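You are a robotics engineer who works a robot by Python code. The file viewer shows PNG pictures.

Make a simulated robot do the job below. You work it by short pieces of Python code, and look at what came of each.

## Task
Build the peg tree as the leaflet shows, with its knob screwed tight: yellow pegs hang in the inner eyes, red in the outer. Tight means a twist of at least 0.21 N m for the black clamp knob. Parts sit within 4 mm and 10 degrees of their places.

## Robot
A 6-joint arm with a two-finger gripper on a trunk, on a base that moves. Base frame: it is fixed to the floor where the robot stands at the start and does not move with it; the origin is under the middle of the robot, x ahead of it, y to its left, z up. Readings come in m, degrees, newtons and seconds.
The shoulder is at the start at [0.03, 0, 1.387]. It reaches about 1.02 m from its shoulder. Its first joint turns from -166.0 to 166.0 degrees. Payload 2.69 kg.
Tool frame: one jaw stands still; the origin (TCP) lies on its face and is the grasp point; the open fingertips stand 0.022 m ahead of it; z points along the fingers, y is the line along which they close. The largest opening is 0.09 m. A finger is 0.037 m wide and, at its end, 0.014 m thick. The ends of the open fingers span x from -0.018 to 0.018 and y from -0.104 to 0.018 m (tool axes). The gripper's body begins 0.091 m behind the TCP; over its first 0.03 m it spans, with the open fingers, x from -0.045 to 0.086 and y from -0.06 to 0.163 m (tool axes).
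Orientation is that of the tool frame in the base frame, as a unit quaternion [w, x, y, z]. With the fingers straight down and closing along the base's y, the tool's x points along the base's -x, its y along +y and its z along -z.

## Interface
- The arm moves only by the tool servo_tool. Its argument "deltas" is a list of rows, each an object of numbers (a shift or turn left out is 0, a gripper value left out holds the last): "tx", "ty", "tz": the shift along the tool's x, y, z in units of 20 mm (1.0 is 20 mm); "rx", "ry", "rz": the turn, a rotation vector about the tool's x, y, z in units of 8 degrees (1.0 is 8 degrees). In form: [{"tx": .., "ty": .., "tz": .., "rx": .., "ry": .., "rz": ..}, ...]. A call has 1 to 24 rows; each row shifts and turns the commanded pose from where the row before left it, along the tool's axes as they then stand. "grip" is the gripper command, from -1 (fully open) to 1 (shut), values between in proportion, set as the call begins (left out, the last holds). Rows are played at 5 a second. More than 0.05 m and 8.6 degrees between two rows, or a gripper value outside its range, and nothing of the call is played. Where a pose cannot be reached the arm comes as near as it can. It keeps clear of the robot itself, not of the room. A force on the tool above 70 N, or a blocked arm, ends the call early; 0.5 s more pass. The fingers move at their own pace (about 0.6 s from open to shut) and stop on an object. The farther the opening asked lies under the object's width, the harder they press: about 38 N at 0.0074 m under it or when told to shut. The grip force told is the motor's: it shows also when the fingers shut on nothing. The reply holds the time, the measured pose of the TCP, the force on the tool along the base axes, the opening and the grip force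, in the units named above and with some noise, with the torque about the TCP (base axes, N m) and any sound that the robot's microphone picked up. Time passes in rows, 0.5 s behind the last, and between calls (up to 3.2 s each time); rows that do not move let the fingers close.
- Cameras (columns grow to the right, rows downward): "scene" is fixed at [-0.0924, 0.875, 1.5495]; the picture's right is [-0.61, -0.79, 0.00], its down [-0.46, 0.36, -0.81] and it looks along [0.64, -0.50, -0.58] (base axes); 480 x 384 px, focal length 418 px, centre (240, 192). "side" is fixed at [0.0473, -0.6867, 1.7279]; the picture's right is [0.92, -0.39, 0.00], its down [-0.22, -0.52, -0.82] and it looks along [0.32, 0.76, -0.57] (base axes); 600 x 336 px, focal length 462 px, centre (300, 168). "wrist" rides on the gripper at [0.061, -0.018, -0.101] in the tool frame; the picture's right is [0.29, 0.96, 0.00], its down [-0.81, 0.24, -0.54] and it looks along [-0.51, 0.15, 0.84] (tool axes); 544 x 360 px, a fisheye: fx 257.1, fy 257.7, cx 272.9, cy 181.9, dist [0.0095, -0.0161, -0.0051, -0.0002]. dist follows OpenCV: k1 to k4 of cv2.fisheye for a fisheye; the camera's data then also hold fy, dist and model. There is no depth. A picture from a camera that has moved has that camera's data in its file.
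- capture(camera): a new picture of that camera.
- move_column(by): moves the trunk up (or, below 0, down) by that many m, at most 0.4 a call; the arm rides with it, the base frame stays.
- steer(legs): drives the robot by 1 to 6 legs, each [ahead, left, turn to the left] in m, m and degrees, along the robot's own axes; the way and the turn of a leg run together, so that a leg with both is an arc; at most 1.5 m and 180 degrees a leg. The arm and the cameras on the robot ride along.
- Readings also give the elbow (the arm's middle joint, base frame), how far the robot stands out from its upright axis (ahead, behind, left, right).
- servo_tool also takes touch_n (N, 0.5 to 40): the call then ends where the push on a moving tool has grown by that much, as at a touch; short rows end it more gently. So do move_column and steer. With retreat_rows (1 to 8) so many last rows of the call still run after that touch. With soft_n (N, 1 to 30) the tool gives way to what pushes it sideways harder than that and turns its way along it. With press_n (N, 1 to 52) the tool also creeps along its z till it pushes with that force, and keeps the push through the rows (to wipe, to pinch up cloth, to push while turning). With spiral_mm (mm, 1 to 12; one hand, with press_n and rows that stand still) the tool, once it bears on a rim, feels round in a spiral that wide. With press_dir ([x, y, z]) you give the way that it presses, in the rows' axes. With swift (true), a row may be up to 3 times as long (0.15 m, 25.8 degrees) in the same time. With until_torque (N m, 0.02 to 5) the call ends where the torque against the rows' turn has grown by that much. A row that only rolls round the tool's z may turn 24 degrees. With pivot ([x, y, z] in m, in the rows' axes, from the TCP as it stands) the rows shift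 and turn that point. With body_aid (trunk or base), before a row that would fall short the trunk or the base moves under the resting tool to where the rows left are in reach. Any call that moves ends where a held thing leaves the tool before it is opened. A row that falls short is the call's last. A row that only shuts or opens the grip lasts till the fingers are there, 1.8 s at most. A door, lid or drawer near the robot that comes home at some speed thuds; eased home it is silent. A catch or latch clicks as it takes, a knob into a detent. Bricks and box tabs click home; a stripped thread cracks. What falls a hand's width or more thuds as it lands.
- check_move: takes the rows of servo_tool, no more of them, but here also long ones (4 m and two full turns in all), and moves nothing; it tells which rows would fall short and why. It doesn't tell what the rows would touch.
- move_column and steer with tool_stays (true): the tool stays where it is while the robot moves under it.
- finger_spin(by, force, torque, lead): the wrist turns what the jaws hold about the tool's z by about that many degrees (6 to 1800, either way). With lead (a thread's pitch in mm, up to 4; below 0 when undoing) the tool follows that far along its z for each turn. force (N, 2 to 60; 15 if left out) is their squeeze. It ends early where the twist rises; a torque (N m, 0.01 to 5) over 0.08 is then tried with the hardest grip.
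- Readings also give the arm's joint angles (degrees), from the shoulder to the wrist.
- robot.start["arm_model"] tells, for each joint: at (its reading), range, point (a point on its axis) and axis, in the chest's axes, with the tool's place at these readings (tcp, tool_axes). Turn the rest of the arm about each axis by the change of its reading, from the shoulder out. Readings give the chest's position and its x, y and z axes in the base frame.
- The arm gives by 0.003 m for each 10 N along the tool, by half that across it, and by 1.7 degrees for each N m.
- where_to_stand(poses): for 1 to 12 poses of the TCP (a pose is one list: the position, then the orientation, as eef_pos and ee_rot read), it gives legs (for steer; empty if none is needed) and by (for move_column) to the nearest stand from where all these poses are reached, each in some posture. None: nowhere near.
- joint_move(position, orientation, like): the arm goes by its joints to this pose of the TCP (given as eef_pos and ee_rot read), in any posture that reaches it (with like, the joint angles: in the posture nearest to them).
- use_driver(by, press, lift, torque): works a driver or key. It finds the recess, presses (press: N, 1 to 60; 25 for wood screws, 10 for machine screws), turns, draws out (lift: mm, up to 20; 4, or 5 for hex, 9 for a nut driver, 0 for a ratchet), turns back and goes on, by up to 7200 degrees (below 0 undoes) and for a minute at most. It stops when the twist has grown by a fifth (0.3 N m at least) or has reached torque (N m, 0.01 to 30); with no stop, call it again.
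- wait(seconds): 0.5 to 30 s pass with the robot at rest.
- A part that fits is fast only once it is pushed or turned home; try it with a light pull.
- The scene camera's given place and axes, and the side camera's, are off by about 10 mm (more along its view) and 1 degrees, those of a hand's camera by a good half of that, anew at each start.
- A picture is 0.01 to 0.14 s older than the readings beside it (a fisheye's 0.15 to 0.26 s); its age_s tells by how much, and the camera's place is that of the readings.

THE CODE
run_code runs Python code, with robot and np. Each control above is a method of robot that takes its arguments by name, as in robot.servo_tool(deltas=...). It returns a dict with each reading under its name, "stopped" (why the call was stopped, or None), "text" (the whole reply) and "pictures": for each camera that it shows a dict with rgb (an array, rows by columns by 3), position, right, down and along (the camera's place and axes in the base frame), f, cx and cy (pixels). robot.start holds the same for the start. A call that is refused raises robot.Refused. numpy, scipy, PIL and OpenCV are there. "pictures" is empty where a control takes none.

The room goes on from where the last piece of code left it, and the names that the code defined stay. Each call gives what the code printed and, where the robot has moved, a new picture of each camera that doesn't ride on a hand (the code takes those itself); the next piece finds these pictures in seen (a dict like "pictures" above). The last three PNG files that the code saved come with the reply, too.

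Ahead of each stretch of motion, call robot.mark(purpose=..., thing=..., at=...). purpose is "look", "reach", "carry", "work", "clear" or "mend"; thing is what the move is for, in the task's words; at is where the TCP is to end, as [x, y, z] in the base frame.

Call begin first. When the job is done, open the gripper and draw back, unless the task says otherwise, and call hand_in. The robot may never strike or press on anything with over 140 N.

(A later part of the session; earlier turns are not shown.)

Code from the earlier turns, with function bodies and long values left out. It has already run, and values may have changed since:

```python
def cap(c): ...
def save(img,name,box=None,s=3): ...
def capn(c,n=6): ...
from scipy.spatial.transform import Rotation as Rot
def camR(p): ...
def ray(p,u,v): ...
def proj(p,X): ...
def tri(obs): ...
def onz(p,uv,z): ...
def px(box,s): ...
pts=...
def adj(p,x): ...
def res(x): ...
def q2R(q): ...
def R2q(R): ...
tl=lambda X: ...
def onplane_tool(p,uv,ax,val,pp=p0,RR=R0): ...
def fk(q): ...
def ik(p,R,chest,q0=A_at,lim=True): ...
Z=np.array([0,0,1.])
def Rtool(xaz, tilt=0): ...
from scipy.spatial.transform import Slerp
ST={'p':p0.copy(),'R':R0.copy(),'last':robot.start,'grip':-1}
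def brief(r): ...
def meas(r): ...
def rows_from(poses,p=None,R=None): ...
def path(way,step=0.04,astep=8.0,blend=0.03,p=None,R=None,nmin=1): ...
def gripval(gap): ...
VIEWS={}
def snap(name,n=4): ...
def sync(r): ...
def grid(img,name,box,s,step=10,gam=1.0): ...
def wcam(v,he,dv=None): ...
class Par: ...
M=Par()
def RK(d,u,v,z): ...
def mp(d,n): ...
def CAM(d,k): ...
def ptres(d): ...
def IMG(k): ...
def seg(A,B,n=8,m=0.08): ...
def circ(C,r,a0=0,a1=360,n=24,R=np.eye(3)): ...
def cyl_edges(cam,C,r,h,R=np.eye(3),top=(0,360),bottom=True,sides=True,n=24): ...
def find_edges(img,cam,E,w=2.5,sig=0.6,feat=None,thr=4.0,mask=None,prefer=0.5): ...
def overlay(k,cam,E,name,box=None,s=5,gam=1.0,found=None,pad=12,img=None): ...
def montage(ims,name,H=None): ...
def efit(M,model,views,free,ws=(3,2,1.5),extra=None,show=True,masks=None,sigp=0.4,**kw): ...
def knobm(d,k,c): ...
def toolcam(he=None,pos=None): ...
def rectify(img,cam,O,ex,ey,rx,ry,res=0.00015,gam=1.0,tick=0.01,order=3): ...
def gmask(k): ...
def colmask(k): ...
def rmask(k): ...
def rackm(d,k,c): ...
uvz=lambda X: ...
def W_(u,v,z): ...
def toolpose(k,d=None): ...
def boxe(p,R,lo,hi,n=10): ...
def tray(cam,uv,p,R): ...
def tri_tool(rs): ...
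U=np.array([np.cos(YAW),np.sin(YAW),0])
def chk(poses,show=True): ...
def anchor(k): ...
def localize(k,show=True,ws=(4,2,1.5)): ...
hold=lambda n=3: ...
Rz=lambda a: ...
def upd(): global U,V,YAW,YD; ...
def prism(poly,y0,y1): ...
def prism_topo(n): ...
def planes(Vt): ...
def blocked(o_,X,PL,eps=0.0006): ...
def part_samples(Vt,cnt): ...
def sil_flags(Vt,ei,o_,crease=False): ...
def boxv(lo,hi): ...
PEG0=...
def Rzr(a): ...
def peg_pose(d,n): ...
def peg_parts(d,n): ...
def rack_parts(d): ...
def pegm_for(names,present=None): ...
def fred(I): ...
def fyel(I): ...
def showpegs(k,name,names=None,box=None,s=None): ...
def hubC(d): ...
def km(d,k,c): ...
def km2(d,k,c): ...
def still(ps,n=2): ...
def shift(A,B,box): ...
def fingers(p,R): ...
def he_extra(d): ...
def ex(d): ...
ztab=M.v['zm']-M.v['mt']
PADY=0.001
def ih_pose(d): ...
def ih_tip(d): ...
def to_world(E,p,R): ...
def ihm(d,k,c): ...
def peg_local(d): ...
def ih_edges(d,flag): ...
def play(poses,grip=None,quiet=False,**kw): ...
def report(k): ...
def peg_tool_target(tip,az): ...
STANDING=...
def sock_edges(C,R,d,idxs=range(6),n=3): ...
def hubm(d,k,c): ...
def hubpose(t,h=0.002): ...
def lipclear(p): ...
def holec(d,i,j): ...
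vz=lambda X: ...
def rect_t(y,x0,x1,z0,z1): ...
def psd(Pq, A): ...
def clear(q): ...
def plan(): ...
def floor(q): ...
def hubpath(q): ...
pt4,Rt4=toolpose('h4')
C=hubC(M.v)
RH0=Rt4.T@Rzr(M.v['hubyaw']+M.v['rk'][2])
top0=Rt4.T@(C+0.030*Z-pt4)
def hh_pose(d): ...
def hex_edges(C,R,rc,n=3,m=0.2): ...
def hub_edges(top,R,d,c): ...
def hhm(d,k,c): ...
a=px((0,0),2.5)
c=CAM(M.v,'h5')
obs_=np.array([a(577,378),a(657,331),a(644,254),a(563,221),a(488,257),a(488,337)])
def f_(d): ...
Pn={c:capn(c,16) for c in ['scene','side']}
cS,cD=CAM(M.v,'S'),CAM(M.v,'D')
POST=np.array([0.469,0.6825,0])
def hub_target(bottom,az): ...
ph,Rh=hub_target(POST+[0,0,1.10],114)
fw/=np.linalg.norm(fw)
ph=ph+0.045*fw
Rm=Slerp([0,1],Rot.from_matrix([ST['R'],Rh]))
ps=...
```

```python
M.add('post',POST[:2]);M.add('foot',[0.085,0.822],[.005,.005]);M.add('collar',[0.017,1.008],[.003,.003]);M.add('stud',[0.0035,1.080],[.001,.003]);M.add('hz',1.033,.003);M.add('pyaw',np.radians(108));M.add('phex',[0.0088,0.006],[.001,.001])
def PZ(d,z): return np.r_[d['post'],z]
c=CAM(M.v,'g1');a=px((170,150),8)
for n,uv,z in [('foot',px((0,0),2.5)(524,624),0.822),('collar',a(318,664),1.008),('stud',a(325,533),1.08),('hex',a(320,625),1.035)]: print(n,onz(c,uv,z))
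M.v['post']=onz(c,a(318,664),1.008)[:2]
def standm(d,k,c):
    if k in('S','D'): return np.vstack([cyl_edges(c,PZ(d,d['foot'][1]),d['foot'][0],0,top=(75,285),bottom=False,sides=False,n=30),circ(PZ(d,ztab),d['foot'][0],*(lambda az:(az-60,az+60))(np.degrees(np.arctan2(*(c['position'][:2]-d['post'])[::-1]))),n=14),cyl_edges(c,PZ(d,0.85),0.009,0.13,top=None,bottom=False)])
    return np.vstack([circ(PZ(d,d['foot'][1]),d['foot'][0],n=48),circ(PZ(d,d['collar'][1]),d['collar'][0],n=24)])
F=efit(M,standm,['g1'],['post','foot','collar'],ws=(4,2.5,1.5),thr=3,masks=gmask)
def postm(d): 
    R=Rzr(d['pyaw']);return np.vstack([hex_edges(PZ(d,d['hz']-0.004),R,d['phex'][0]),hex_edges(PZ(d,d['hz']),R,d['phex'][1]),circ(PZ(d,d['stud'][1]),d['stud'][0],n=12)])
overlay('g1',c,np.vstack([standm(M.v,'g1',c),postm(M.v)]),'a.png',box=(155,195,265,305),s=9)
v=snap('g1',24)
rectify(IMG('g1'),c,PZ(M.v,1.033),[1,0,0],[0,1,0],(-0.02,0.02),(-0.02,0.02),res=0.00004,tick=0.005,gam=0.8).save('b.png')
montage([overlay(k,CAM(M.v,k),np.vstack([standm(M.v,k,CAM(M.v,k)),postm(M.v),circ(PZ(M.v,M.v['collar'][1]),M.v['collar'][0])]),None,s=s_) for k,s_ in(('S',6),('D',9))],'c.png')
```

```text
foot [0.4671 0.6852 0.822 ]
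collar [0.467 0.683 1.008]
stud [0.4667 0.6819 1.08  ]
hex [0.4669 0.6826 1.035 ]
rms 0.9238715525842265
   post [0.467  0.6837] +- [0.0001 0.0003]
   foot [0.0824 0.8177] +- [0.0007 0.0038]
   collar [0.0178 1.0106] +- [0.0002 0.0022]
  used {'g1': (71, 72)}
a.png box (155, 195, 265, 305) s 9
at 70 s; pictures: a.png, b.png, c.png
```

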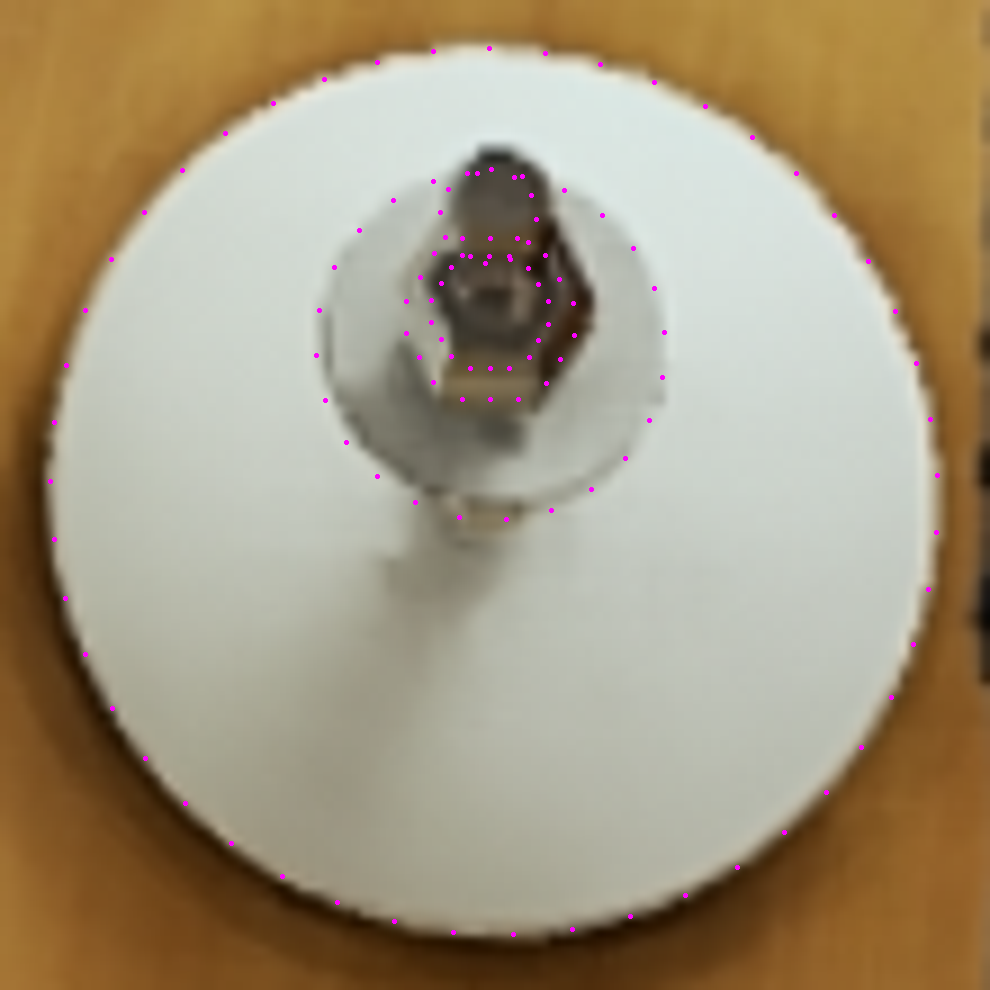

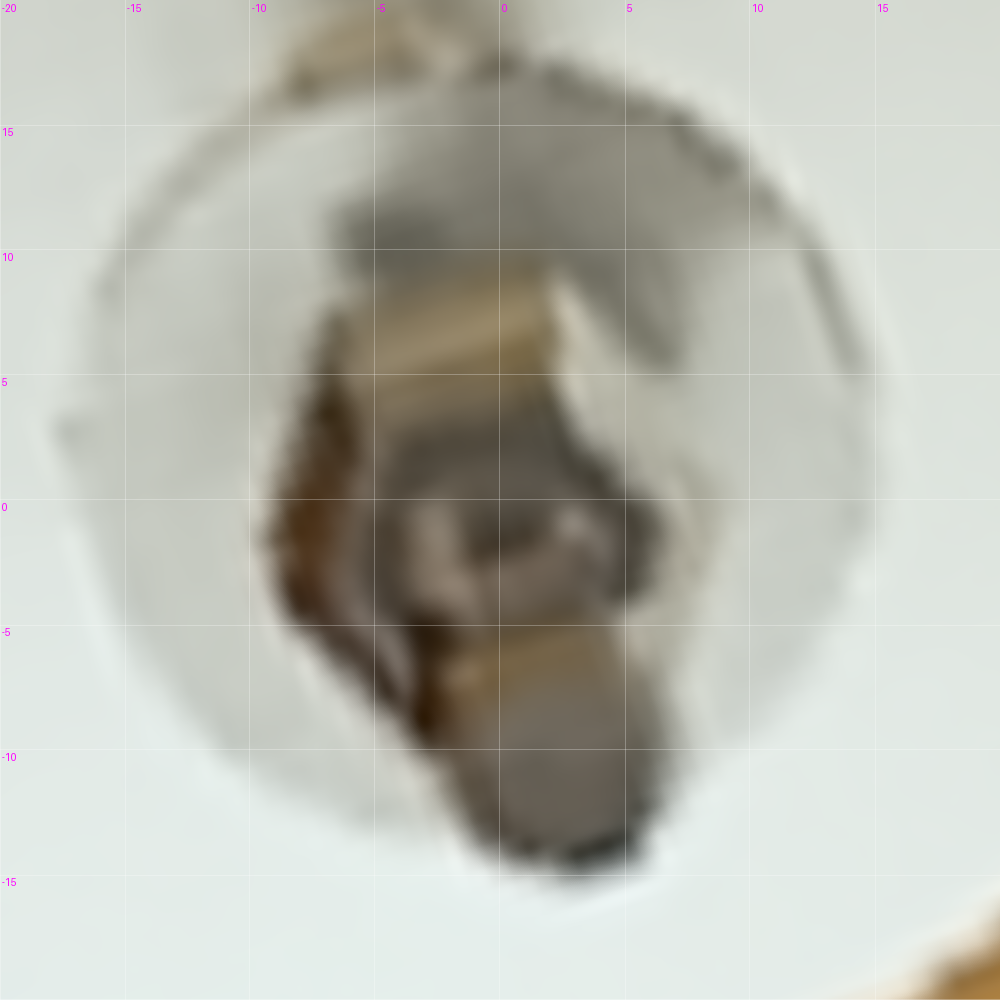

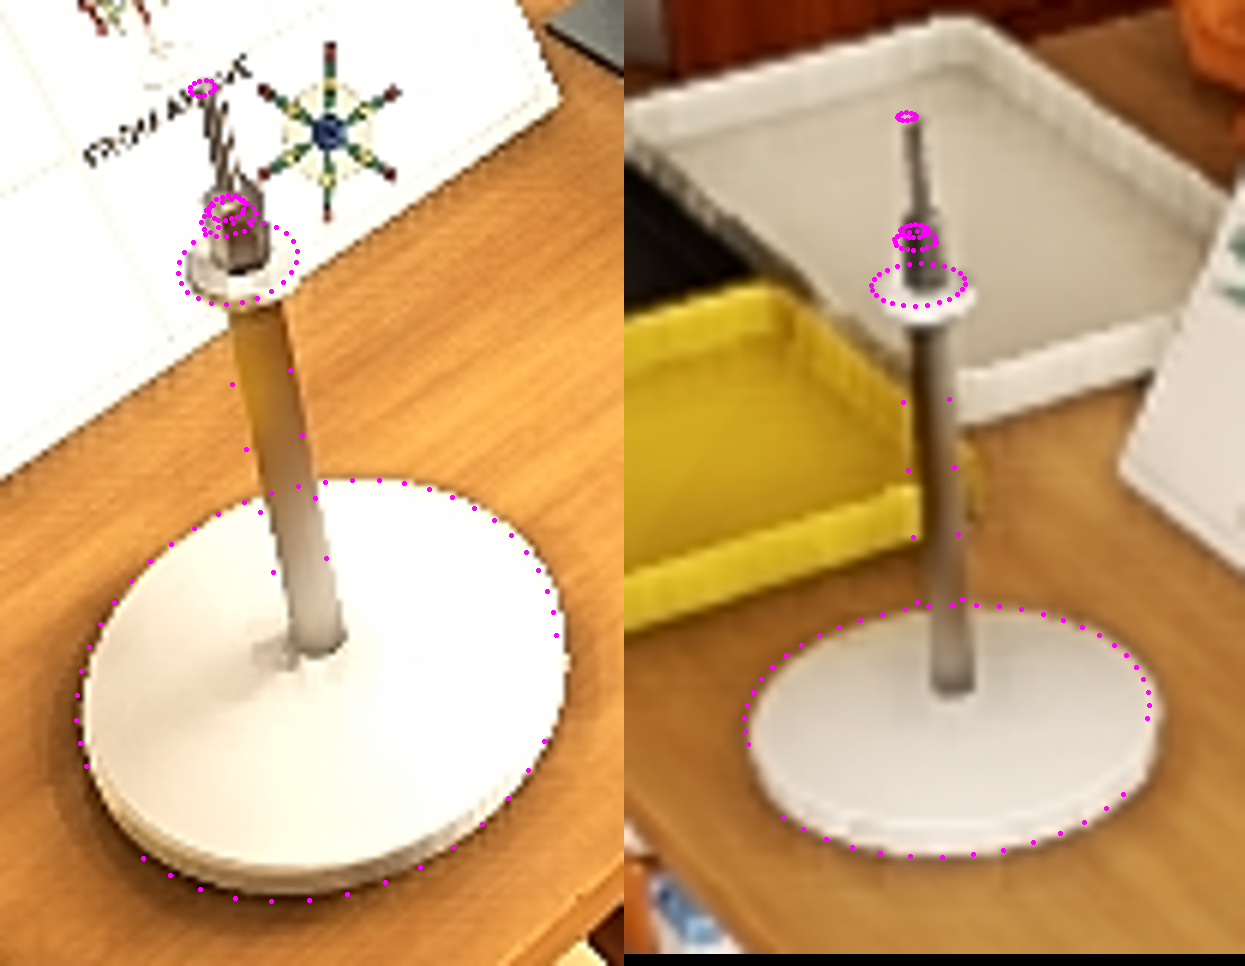

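```python
F=efit(M,hhm,['g1'],['hh'],ws=(2,1.5),masks=gmask,thr=6)
M.v['post']=np.array([0.4669,0.6824]);M.v['pyaw']=np.array(np.radians(107));M.v['hz']=np.array(1.038)
pt,Rt=toolpose('g1');print('cam-based minus reading',(pt-VIEWS['g1']['tool'][0])*1000,'minus aim',(pt-ST['p'])*1000)
anchor('g1')
p1,Rh=hub_target(PZ(M.v,1.090),107);p2,_=hub_target(PZ(M.v,1.043),107)
ps=path([(p1+0.006*Z,Rh),(p1-0.004*Z,Rh)],step=0.012,astep=3,blend=0.006)
r=play(ps,quiet=True)
r=play(still(path([(p2,Rh)],step=0.005),1),touch_n=3)
v=snap('g2',8);M.add('dv_g2',np.zeros(6),[.001]*3+[.0015]*3)
c=CAM(M.v,'g2');overlay('g2',c,np.vstack([hhm(M.v,'g2',c),circ(PZ(M.v,1.079),0.0035,n=16),circ(PZ(M.v,M.v['foot'][1]),M.v['foot'][0],n=48)]),'a.png',box=(150,60,310,290),s=5)
```

```text
rms 0.4290409081143808
   hh [ 0.0164 -0.0283  0.0195 -0.0005  0.0077  0.0155] +- [0.0001 0.     0.0001 0.0032 0.0023 0.0023]
  used {'g1': (139, 144)}
cam-based minus reading [-1.6255  1.7423  0.1822] minus aim [-0.2023  3.2141  3.9995]
t=74.1 pos [0.4405 0.7058 1.0701] F [-0.2, 0.3, -0.6] T [-0.01, 0.02, 0.06] gap 0.0558 gf 37.2 stop None q [-59.3, 59.7, 0.0, 70.7, -23.1, 98.6, -22.5]
   > joints allow a turn about the tool's z of: [190.0, -150.0]
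   read-chain mm [ 3.6  0.7 -2. ] deg [-0.27  0.32  0.33]
a.png box (150, 60, 310, 290) s 5
at 74 s; pictures: scene, side, a.png
```

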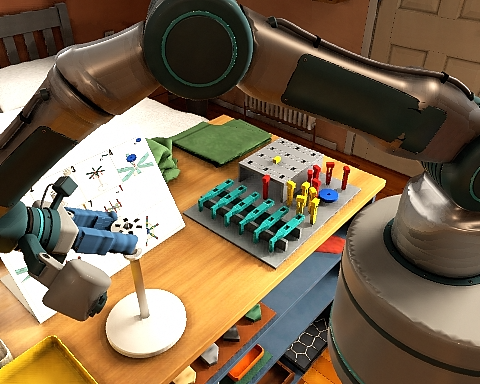

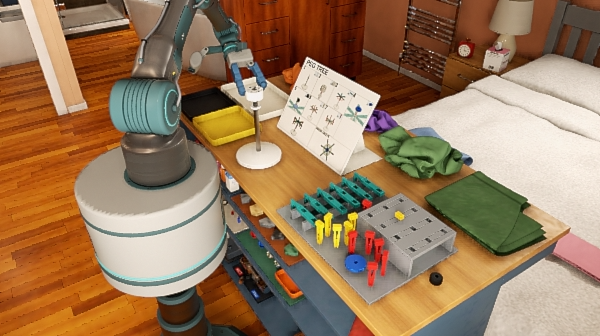

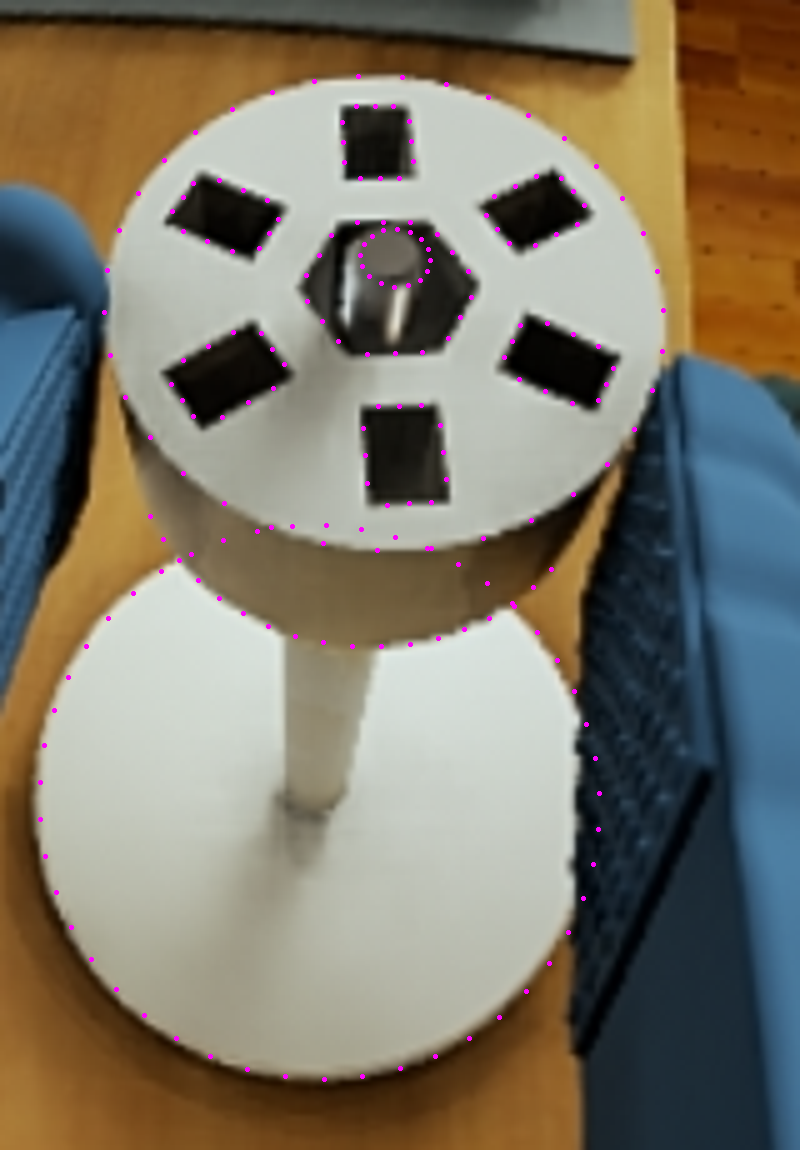

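```python
c=CAM(M.v,'g2');uv=px((150,60),5)(393,252)
pt,Rt=toolpose('g2');p_,R_=hh_pose(M.v);top=pt+Rt@p_
X,e=tri([(c,uv),(CAM(M.v,'g1'),px((170,150),8)(325,533))]);print(X,e,'hub top',top,'axis',Rt@R_[:,2])
for z in (1.077,1.079,1.081): print(z,(onz(c,uv,z)-top)*1000)
d_=(onz(c,uv,1.079)-top)*[1,1,0]
anchor('g2');ST['R']=ST['R']
zs=[0.001,0.003,0.005,0.007,0.009,0.011,0.013,0.016,0.019,0.022,0.025,0.028,0.030,0.032,0.034,0.036,0.038]
r=play([(pt+d_-z*Z,Rt) for z in zs],touch_n=4)
v=snap('g3',8);M.add('dv_g3',np.zeros(6),[.001]*3+[.0015]*3)
F=efit(M,hhm,['g3'],['hh'],ws=(2,1.5),masks=gmask,thr=6)
pt,Rt=toolpose('g3');p_,R_=hh_pose(M.v);print('hub top',pt+Rt@p_,'axis',Rt@R_[:,2])
c=CAM(M.v,'g3');overlay('g3',c,np.vstack([hhm(M.v,'g3',c),circ(PZ(M.v,1.079),0.0035,n=16),circ(PZ(M.v,M.v['foot'][1]),M.v['foot'][0],n=48)]),'a.png',box=(150,40,310,290),s=4.5)
```

```text
[0.4671 0.6817 1.0789] [array([0.6, 0.1]), array([-0.4, -0.1])] hub top [0.4672 0.6813 1.0721] axis [0.001 0.003 1.   ]
1.077 [ 0.2603 -0.8881  4.8575]
1.079 [0.1204 0.5295 6.8575]
1.081 [-0.0196  1.9471  8.8575]
t=75.7 pos [0.4394 0.707  1.0669] F [1.7, 0.1, 0.5] T [-0.03, -0.09, 0.02] gap 0.0558 gf 37.7 stop stopped in row 5: the force on the tool changed by as much as was asked; the commanded pose now lies on the row's line, as far along as the tool got q [-59.3, 60.3, 0.0, 70.5, -23.2, 98.3, -22.2]
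   > joints allow a turn about the tool's z of: [190.0, -150.0]
   > stopped in row 5: the force on the tool changed by as much as was asked; the commanded pose now lies on the row's line, as far along as the tool got
   read-chain mm [ 3.6  0.7 -2. ] deg [-0.27  0.32  0.33]
rms 0.567431436983973
   hh [ 0.0164 -0.0283  0.0195  0.0009  0.0081  0.015 ] +- [0.0001 0.     0.0001 0.0033 0.0023 0.0023]
  used {'g3': (138, 144)}
hub top [0.4665 0.6822 1.0668] axis [-0.0016  0.0038  1.    ]
a.png box (150, 40, 310, 290) s 4.5
at 76 s; pictures: scene, side, a.png
```

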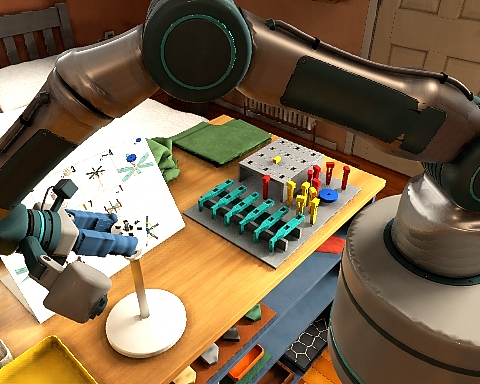

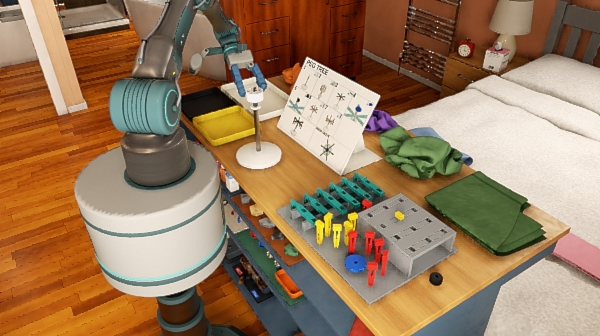

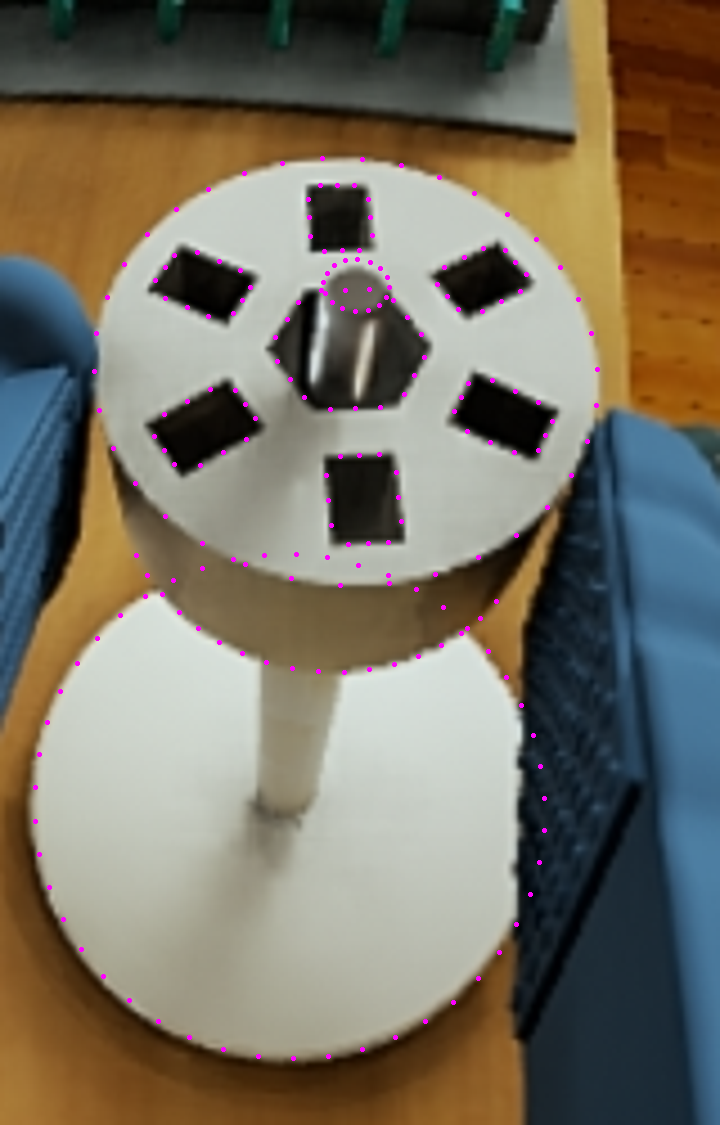

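```python
uv=px((150,40),4.5)(355,290);top=pt+Rt@p_
for z in (1.077,1.079,1.081): print(z,(onz(c,uv,z)-top)*1000)
anchor('g3')
zs=[0.0005,0.002,0.004,0.006,0.008,0.011,0.014,0.017,0.020,0.023,0.026,0.028,0.030,0.032,0.034]
r=play([(pt+[0.0009,0,-z],Rt) for z in zs],touch_n=5)
v=snap('g4',8);M.add('dv_g4',np.zeros(6),[.001]*3+[.0015]*3)
F=efit(M,hhm,['g4'],['hh'],ws=(2,1.5),masks=gmask,thr=6)
pt,Rt=toolpose('g4');p_,R_=hh_pose(M.v);print('hub top',pt+Rt@p_,'axis',Rt@R_[:,2])
c=CAM(M.v,'g4');overlay('g4',c,np.vstack([hhm(M.v,'g4',c),circ(PZ(M.v,1.079),0.0035,n=16),circ(PZ(M.v,M.v['foot'][1]),M.v['foot'][0],n=48)]),'a.png',box=(150,40,310,290),s=4.5)
```

```text
1.077 [ 0.5398 -0.645  10.1821]
1.079 [ 0.3764  0.8416 12.1821]
1.081 [ 0.213   2.3282 14.1821]
t=78.0 pos [0.4403 0.7068 1.0518] F [0.5, 2.6, -3.2] T [0.05, 0.09, 0.03] gap 0.0558 gf 37.5 stop stopped in row 9: the force on the tool changed by as much as was asked; the commanded pose now lies on the row's line, as far along as the tool got q [-59.2, 61.6, 0.0, 70.1, -23.0, 97.4, -21.8]
   > joints allow a turn about the tool's z of: [190.0, -150.0]
   > stopped in row 9: the force on the tool changed by as much as was asked; the commanded pose now lies on the row's line, as far along as the tool got
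   read-chain mm [ 3.5  0.7 -2. ] deg [-0.27  0.32  0.33]
rms 0.6287155213208498
   hh [ 0.0164 -0.0283  0.0194 -0.0058 -0.0186  0.0162] +- [0.0001 0.     0.0001 0.0031 0.0024 0.0024]
  used {'g4': (134, 144)}
hub top [0.4671 0.682  1.0519] axis [ 0.0016 -0.0217  0.9998]
a.png box (150, 40, 310, 290) s 4.5
at 78 s; pictures: scene, side, a.png
```

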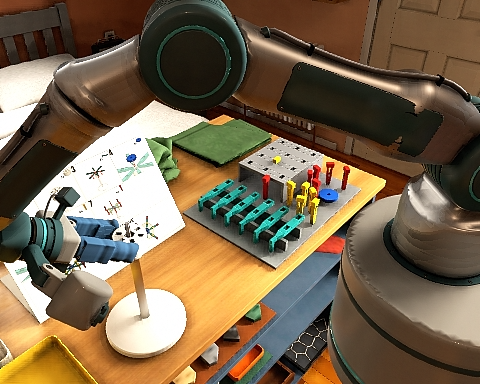

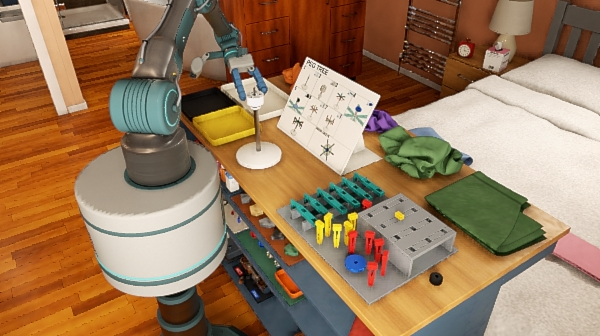

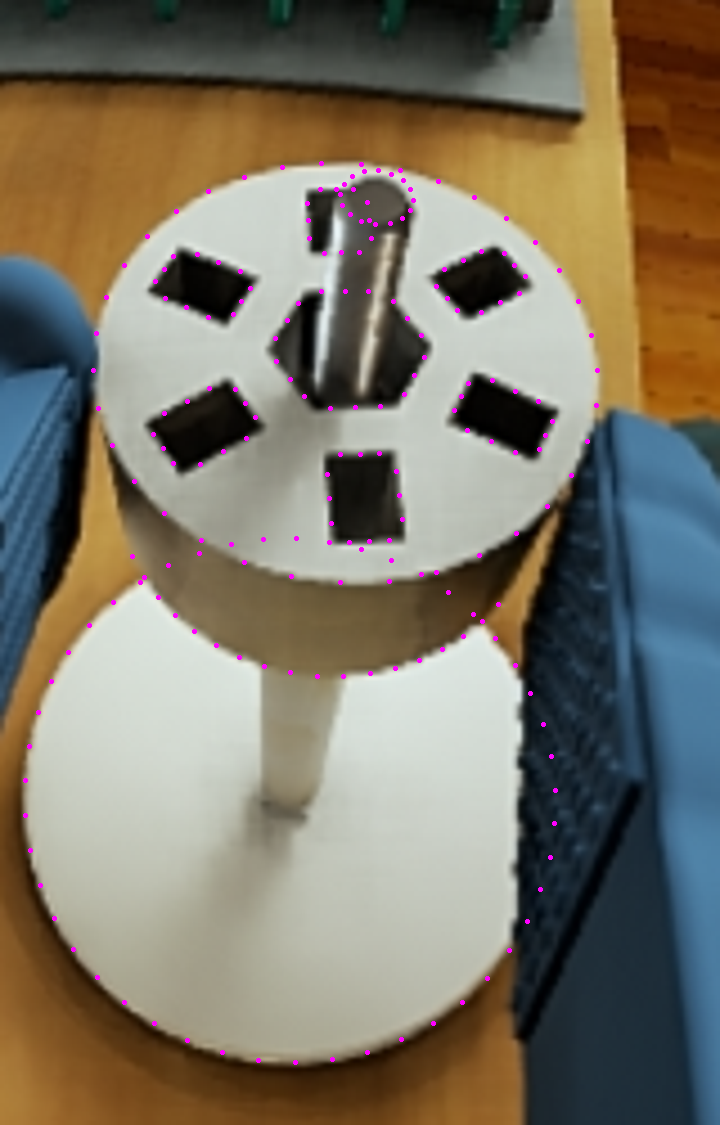

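```python
anchor('g4')
zs=[0.0003,0.002,0.004,0.006,0.008,0.010,0.012,0.0135,0.015,0.0165,0.018,0.0195]
r=play([(pt+[0.0001,0.0008,-z],Rt) for z in zs],touch_n=11)
v=snap('g5',8);M.add('dv_g5',np.zeros(6),[.001]*3+[.0015]*3)
F=efit(M,hhm,['g5'],['hh'],ws=(2,1.5),masks=gmask,thr=6)
pt,Rt=toolpose('g5');p_,R_=hh_pose(M.v);print('hub top',pt+Rt@p_,'axis',Rt@R_[:,2])
c=CAM(M.v,'g5');overlay('g5',c,np.vstack([hhm(M.v,'g5',c),circ(PZ(M.v,1.079),0.0035,n=16),circ(PZ(M.v,M.v['foot'][1]),M.v['foot'][0],n=48)]),'a.png',box=(150,30,310,290),s=4.5)
```

```text
t=81.0 pos [0.4391 0.7076 1.0389] F [-0.6, 0.5, 3.1] T [-0.1, -0.07, 0.01] gap 0.0558 gf 37.0 stop stopped in row 12: the force on the tool changed by as much as was asked; the commanded pose now lies on the row's line, as far along as the tool got q [-59.3, 63.3, 0.0, 68.9, -23.1, 97.4, -21.4]
   > joints allow a turn about the tool's z of: [190.0, -150.0]
   > stopped in row 12: the force on the tool changed by as much as was asked; the commanded pose now lies on the row's line, as far along as the tool got
   read-chain mm [ 3.4  0.7 -2. ] deg [-0.27  0.32  0.33]
rms 0.6581081811908704
   hh [ 0.0164 -0.0283  0.0195 -0.0017  0.0026  0.0156] +- [0.0001 0.     0.0001 0.0031 0.0024 0.0024]
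  used {'g5': (133, 144)}
hub top [0.4687 0.6816 1.0411] axis [-0.0037  0.0078  1.    ]
a.png box (150, 30, 310, 290) s 4.5
at 81 s; pictures: scene, side, a.png
```

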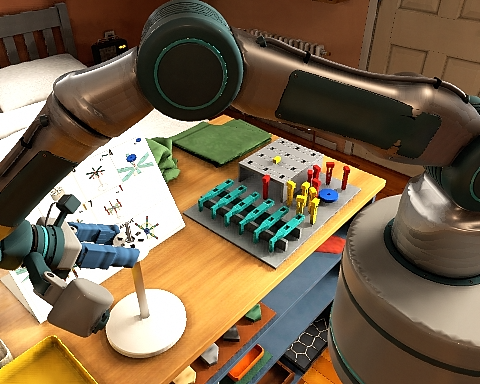

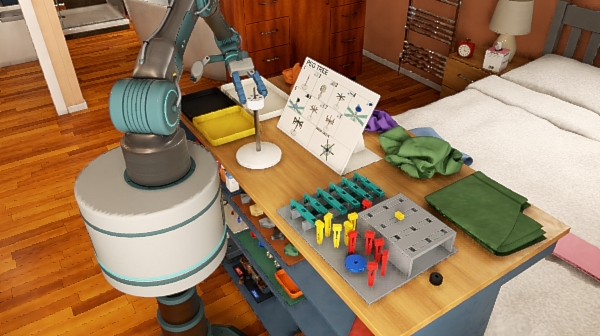

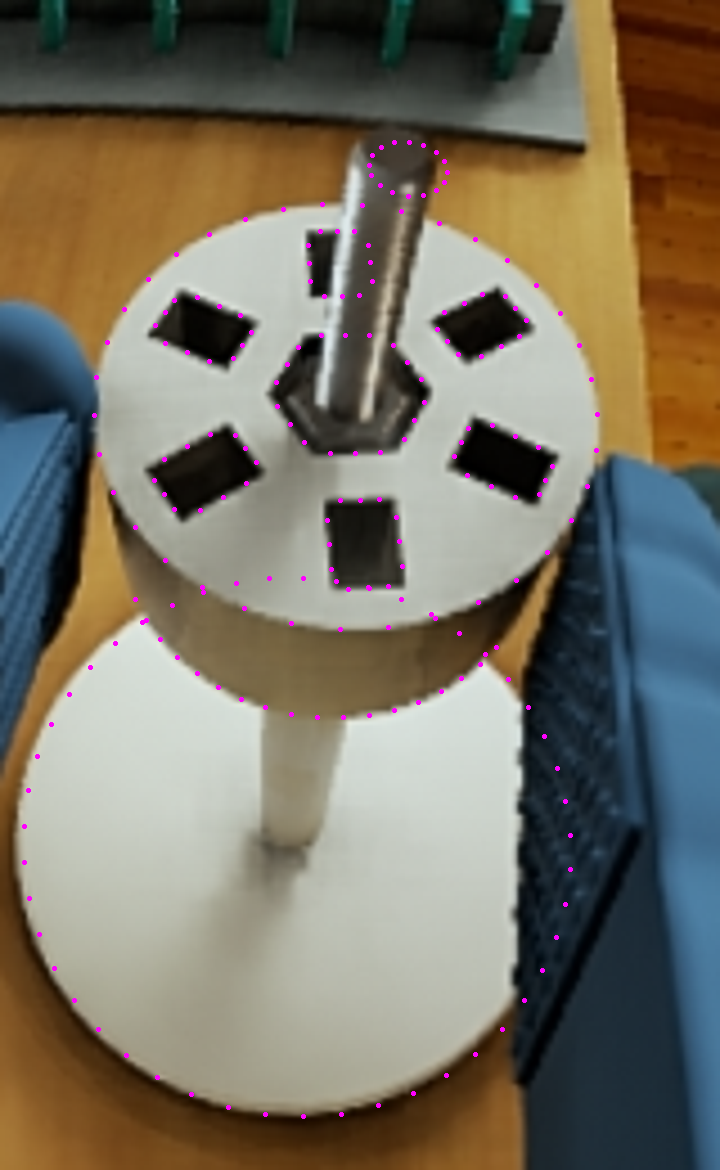

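```python
# arm frame: origin on the top face over the tenon's centre, x outward, z up
M.add('aw',[0.019,0.0072,0.012],[.002,.001,.002]);M.add('ax',[0.0165,0.038,0.1322],[.003,.003,.003]);M.add('ten',[0.0098,0.036],[.001,.004]);M.add('eye',[0.061,0.1155,0.017,0.0112],[.003,.003,.001,.001]);M.add('az',0.0443)
def plan_prism(poly,z0,z1): v=prism(poly,z0,z1);return v[:,[0,2,1]]
def arm_local(d):
    w,nw,t=d['aw'];x1,x2,x3=d['ax'];tl_,th=d['ten']
    return [plan_prism([(x1,-nw/2),(x2,-w/2),(x3,-w/2),(x3,w/2),(x2,w/2),(x1,nw/2)],-t,0),boxv((-tl_/2,-nw/2,-t),(x1,nw/2,0)),boxv((-tl_/2,-nw/2,-th),(tl_/2,nw/2,-t))]
CNT_A=[np.array([3,10,3,10,3,0]*2+[0,0,1,1,0,0]),np.array([3,0,3,1]*2+[0,0,0,2]),np.array([2,3,0,3]*2+[2,2,0,0])]
def arm_edges(p,R,d,cam=None,occ=()):
    parts=[v@R.T+p for v in arm_local(d)];out=[]
    if cam is not None: o_=cam['position'];PL=[planes(v) for v in parts]
    for j,(Vt,cnt) in enumerate(zip(parts,CNT_A)):
        e,ei=part_samples(Vt,cnt)
        if cam is not None:
            f=sil_flags(Vt,ei,o_)&~blocked(o_,e[:,:3],PL+list(occ))
            dv=e[:,:3]-o_;L=np.linalg.norm(dv,axis=1,keepdims=True);nn=np.cross(dv,e[:,3:6]);nn/=np.linalg.norm(nn,axis=1,keepdims=True);nn*=np.sign(np.sum(nn*(e[:,:3]-Vt.mean(0)),1))[:,None]
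            for px_ in (0.6,2): f&=~blocked(o_,o_+(e[:,:3]+px_*L/cam['f']*nn-o_)*3,PL+list(occ))
            e=np.c_[e,f]
        out.append(e)
    l,w=d['eye'][2:]
    for x0 in d['eye'][:2]:
        q=[p+R@[x0+a*l/2,b*w/2,0] for a,b in((-1,-1),(1,-1),(1,1),(-1,1))]
        e=np.vstack([seg(q[j],q[(j+1)%4],3,0.22) for j in range(4)])
        out.append(e if cam is None else np.c_[e,~blocked(o_,e[:,:3],list(occ))])
    return np.vstack(out)
ARMS=['a%d'%i for i in range(1,7)]
for i,n in enumerate(ARMS): M.add(n,[-0.0997+0.05*i,0.3995,0.0])
def arm_pose(d,n): return RK(d,d[n][0],d[n][1],d['zm']+d['az']),Rzr(d['rk'][2]-np.pi/2+d[n][2])
def armm_for(names):
    def model(d,k,c):
        if d is not M.v: return np.vstack([arm_edges(*arm_pose(d,n),d) for n in names])
        pres=VIEWS[k].get('arms',ARMS);PP=[planes(v) for n in VIEWS[k].get('standing',list(PEG0)) for v in peg_parts(d,n)]+[planes(v) for v in rack_parts(d)];out=[]
        AP={m:[planes(v@arm_pose(d,m)[1].T+arm_pose(d,m)[0]) for v in arm_local(d)] for m in pres}
        for n in names:
            e=arm_edges(*arm_pose(d,n),d,c,PP+sum([v for m,v in AP.items() if m!=n],[]));e[:,6]*=n in pres;out.append(e)
        return np.vstack(out)
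    return model
def amask(k):
    m=gmask(k)
    if k=='h5' or k[0]=='g':
        yy,xx=np.mgrid[:360,:544];m=m&(np.hypot(xx-227,(yy-132)*1.0)>62)
    return m
def fteal(I): return np.stack([I[...,0],I[...,1],I[...,2]],-1)
vsA=['s2','p1','p2b','p3','h1','h5','g1']
M.pri['dv_h5']=(np.zeros(6),np.array([.002]*3+[.002]*3))
F=efit(M,armm_for(ARMS),vsA,ARMS+['aw','ax','ten','eye','az','dv_h5','dv_g1'],ws=(2.5,1.5),masks=amask,thr=5,extra=None)
def showarms(k,name,names=ARMS,box=None,s=None,gam=.8):
    c=CAM(M.v,k);E=armm_for(names)(M.v,k,c);E=E[E[:,6]>0];uv=proj(c,E[:,:3]);E=E[(uv[:,0]>0)&(uv[:,0]<544)&(uv[:,1]>0)&(uv[:,1]<360)];return overlay(k,c,E,name,box=box,s=s,gam=gam)
showarms('p1','a.png');showarms('g1','b.png');showarms('h5','c.png',box=(340,140,470,300),s=7)
```

```text
rms 0.8659759812626937
   a1 [-0.1001  0.3994 -0.0012] +- [0.0002 0.0001 0.0018]
   a2 [-0.0502  0.3993  0.0029] +- [0.0002 0.0001 0.002 ]
   a3 [-0.0003  0.3993  0.004 ] +- [0.0001 0.0001 0.001 ]
   a4 [0.0499 0.3992 0.0016] +- [0.0001 0.0001 0.0007]
   a5 [ 0.1003  0.3992 -0.0002] +- [0.0001 0.0001 0.0007]
   a6 [0.1504 0.3992 0.0015] +- [0.0001 0.0001 0.001 ]
   aw [0.019  0.0072 0.012 ] +- [0.0001 0.0001 0.0001]
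   ax [0.0165 0.0391 0.1308] +- [0.0005 0.0004 0.0001]
   ten [0.01  0.038] +- [0.0002 0.0003]
   eye [0.061  0.1152 0.0173 0.0111] +- [0.0001 0.0001 0.0001 0.0001]
   az 0.0448 +- 5e-05
   dv_h5 [-0.0006 -0.0017 -0.0021  0.0002 -0.0012 -0.0004] +- [0.0002 0.0003 0.0002 0.0014 0.0009 0.0006]
   dv_g1 [ 0.0001  0.0004  0.0022 -0.0017 -0.0017 -0.0003] +- [0.0006 0.0006 0.0006 0.0011 0.001  0.0009]
  used {'s2': (337, 720), 'p1': (203, 720), 'p2b': (200, 720), 'p3': (192, 720), 'h1': (235, 720), 'h5': (219, 720), 'g1': (361, 720)}
a.png box (278, 0, 449, 175) s 5.71
b.png box (140, 14, 291, 106) s 7.28
c.png box (340, 140, 470, 300) s 7
at 81 s; pictures: a.png, b.png, c.png
```

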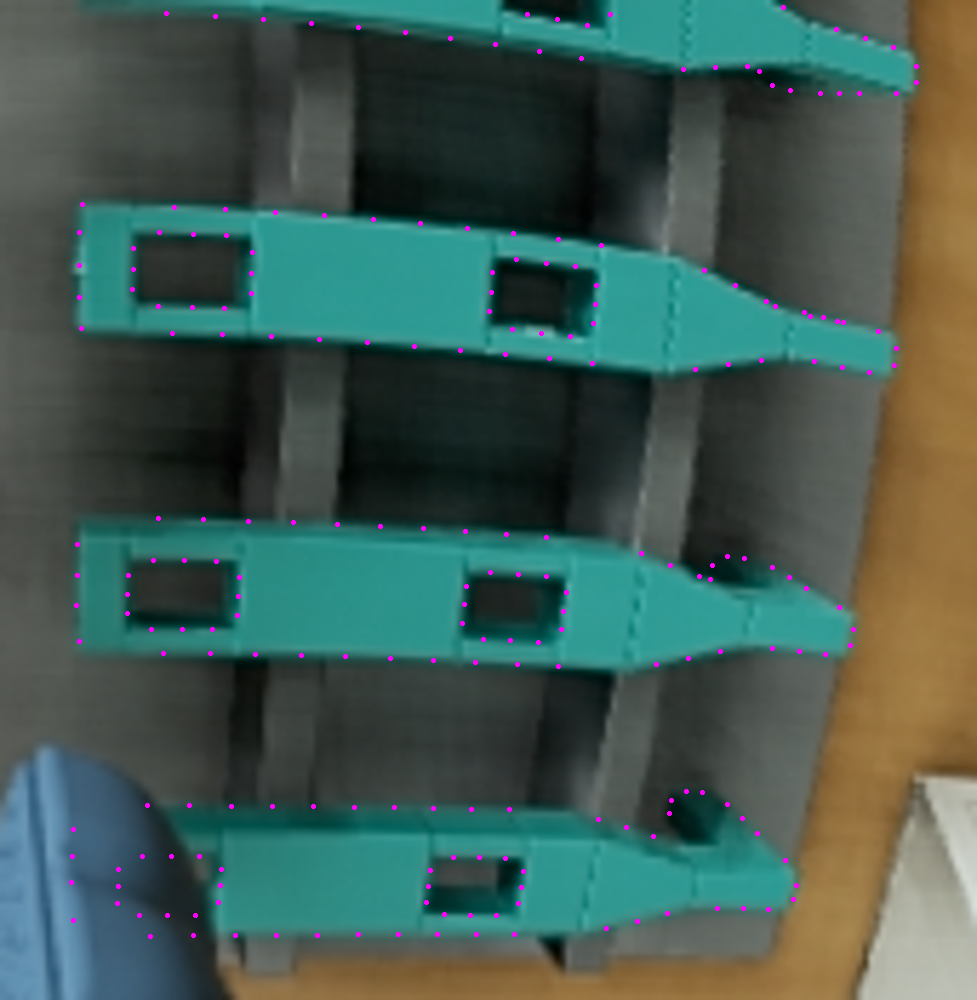

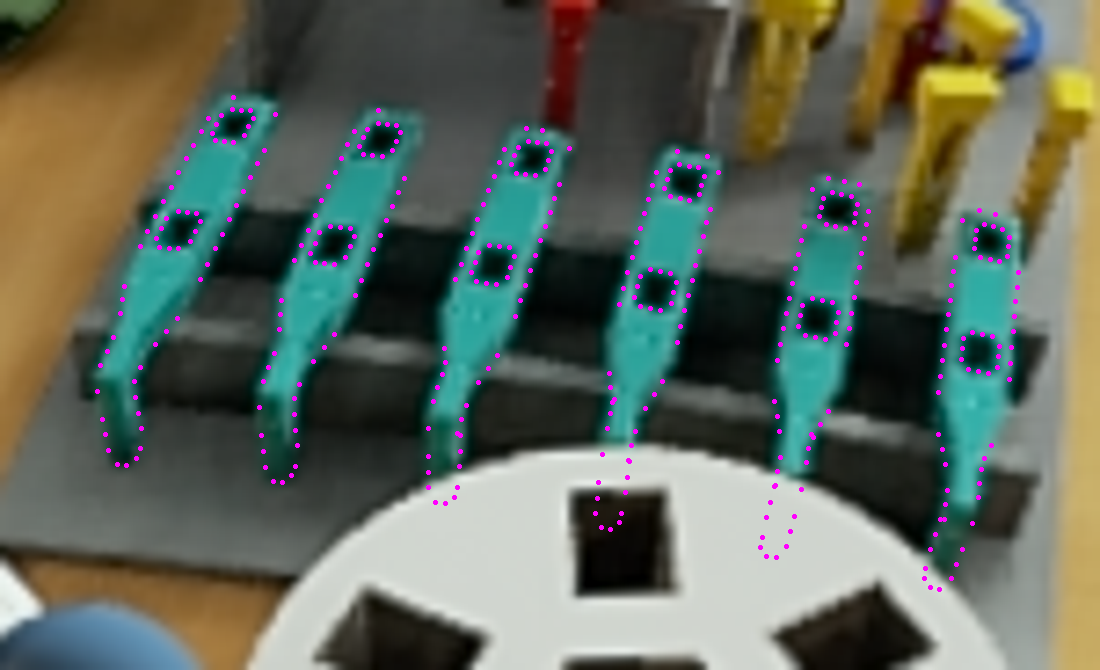

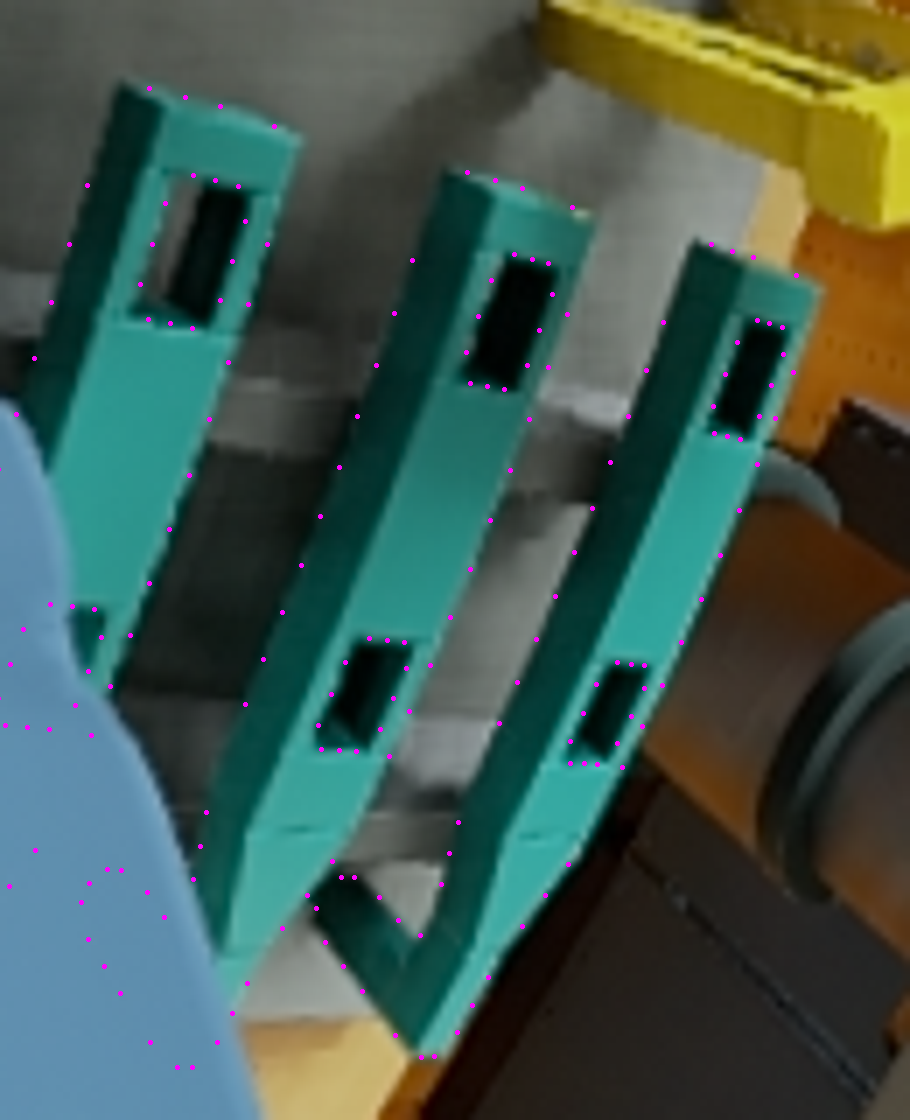

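```python
ARMS_LEFT=list(ARMS)
def snapn(name,n=4,dv=(.0015,.002)):
    v=snap(name,n);v['standing']=list(STANDING);v['arms']=list(ARMS_LEFT);M.add('dv_'+name,np.zeros(6),[dv[0]]*3+[dv[1]]*3);return v
def tmask(k):
    return gmask(k)
def loc_tray(k,pegs=False,ws=(5,2.5,1.5),show=False):
    am=armm_for(ARMS_LEFT) if ARMS_LEFT else None
    for w in ws:
        c=CAM(M.v,k);Es=[];E=rackm(M.v,k,c);q,nn,ok=find_edges(IMG(k),c,E,w,mask=rmask(k));Es.append((E[ok,:3],q[ok],nn[ok]))
        for mod in ([am] if am else [])+([pegm_for(STANDING)] if pegs and STANDING else []):
            E=mod(M.v,k,c);q,nn,ok=find_edges(IMG(k),c,E,w,mask=gmask(k),thr=5);ok&=E[:,6]>0;Es.append((E[ok,:3],q[ok],nn[ok]))
        X,q,nn=[np.vstack(x) for x in zip(*Es)]
        fun=lambda d:np.sum((proj(CAM(d,k),X)-q)*nn,1)/0.5
        M.fit(fun,['dv_'+k],loss='cauchy',show=False)
    r_=fun(M.v)*0.5;print('  loc',k,'n',len(r_),'inl',int((np.abs(r_)<0.6).sum()),'dv',np.round(M.v['dv_'+k]*1000,1));report(k)
def arm_grasp(n,rev=False,clear=0.002):
    p,R=arm_pose(M.v,n);az=np.degrees(np.arctan2(R[1,0],R[0,0]))+(0 if rev else 180);Rt=Rtool(az)
    return p+0.058*R[:,0]-Rt@[0,PADY-clear-0.0095,0.006],Rt
pt,Rt=ST['p'].copy(),ST['R'].copy()
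robot.mark(purpose='clear',thing='hub',at=[float(x) for x in pt+0.09*Z])
off=0.002*Rt[:,1]
r=play(hold(1)+[(pt+off+0.001*Z,Rt)]+path([(pt+off+0.085*Z,Rt)],step=0.025,p=pt+off+0.001*Z,R=Rt),grip=gripval(0.068))
v=snapn('g6')
pg,Rg=arm_grasp('a6',True)
robot.mark(purpose='reach',thing='arm 1 of 6',at=[float(x) for x in pg])
ST['p']=ST['p']+np.array([-1,-2,-1])/1000
Rm=Slerp([0,1],Rot.from_matrix([ST['R'],Rg]))
ps=still(path([(np.array([0.53,0.56,1.12]),Rm(0.4).as_matrix()),(pg+0.11*Z-0.01*U,Rg),(pg+0.035*Z,Rg)],step=0.04,astep=7,blend=0.05),2);print(len(ps))
if chk(ps):
    r=play(ps,grip=gripval(0.027));v=snapn('a6p');loc_tray('a6p')
    showarms('a6p','a.png',box=(60,0,480,330),s=3)
    grid(IMG('g6'),'b.png',(140,90,320,290),5)
```

```text
t=83.1 pos [0.4383 0.7057 1.1223] F [0.6, -0.6, 0.4] T [-0.04, -0.01, 0.0] gap 0.0686 gf 0.1 stop None q [-59.3, 54.9, 0.0, 71.4, -23.2, 102.3, -23.8]
   > joints allow a turn about the tool's z of: [190.0, -140.0]
   read-chain mm [ 5.1 -1.1 -3.6] deg [0.35 0.56 0.29]
18
every row is in reach
t=87.3 pos [0.7089 0.3285 0.8912] F [-0.6, 0.1, 0.0] T [0.0, -0.01, -0.03] gap 0.0276 gf 0.0 stop None q [-1.4, 60.0, 0.0, 86.9, 0.8, 33.1, -99.8]
   > mean force: [0.29, -0.09, -0.27]
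   > joints allow a turn about the tool's z of: [270.0, -70.0]
   read-chain mm [ 6.3  4.4 -7.7] deg [0.4  0.46 0.22]
  loc a6p n 364 inl 338 dv [-0.   0.4  0.5  2.4 -2.7  0. ]
   vis-chain mm [ 6.44  3.66 -6.01] deg [0.44 0.37 0.29]  vis-aim [ 3.31  2.52 -1.13]
a.png box (60, 0, 480, 330) s 3
at 87 s; pictures: scene, side, a.png, b.png
```

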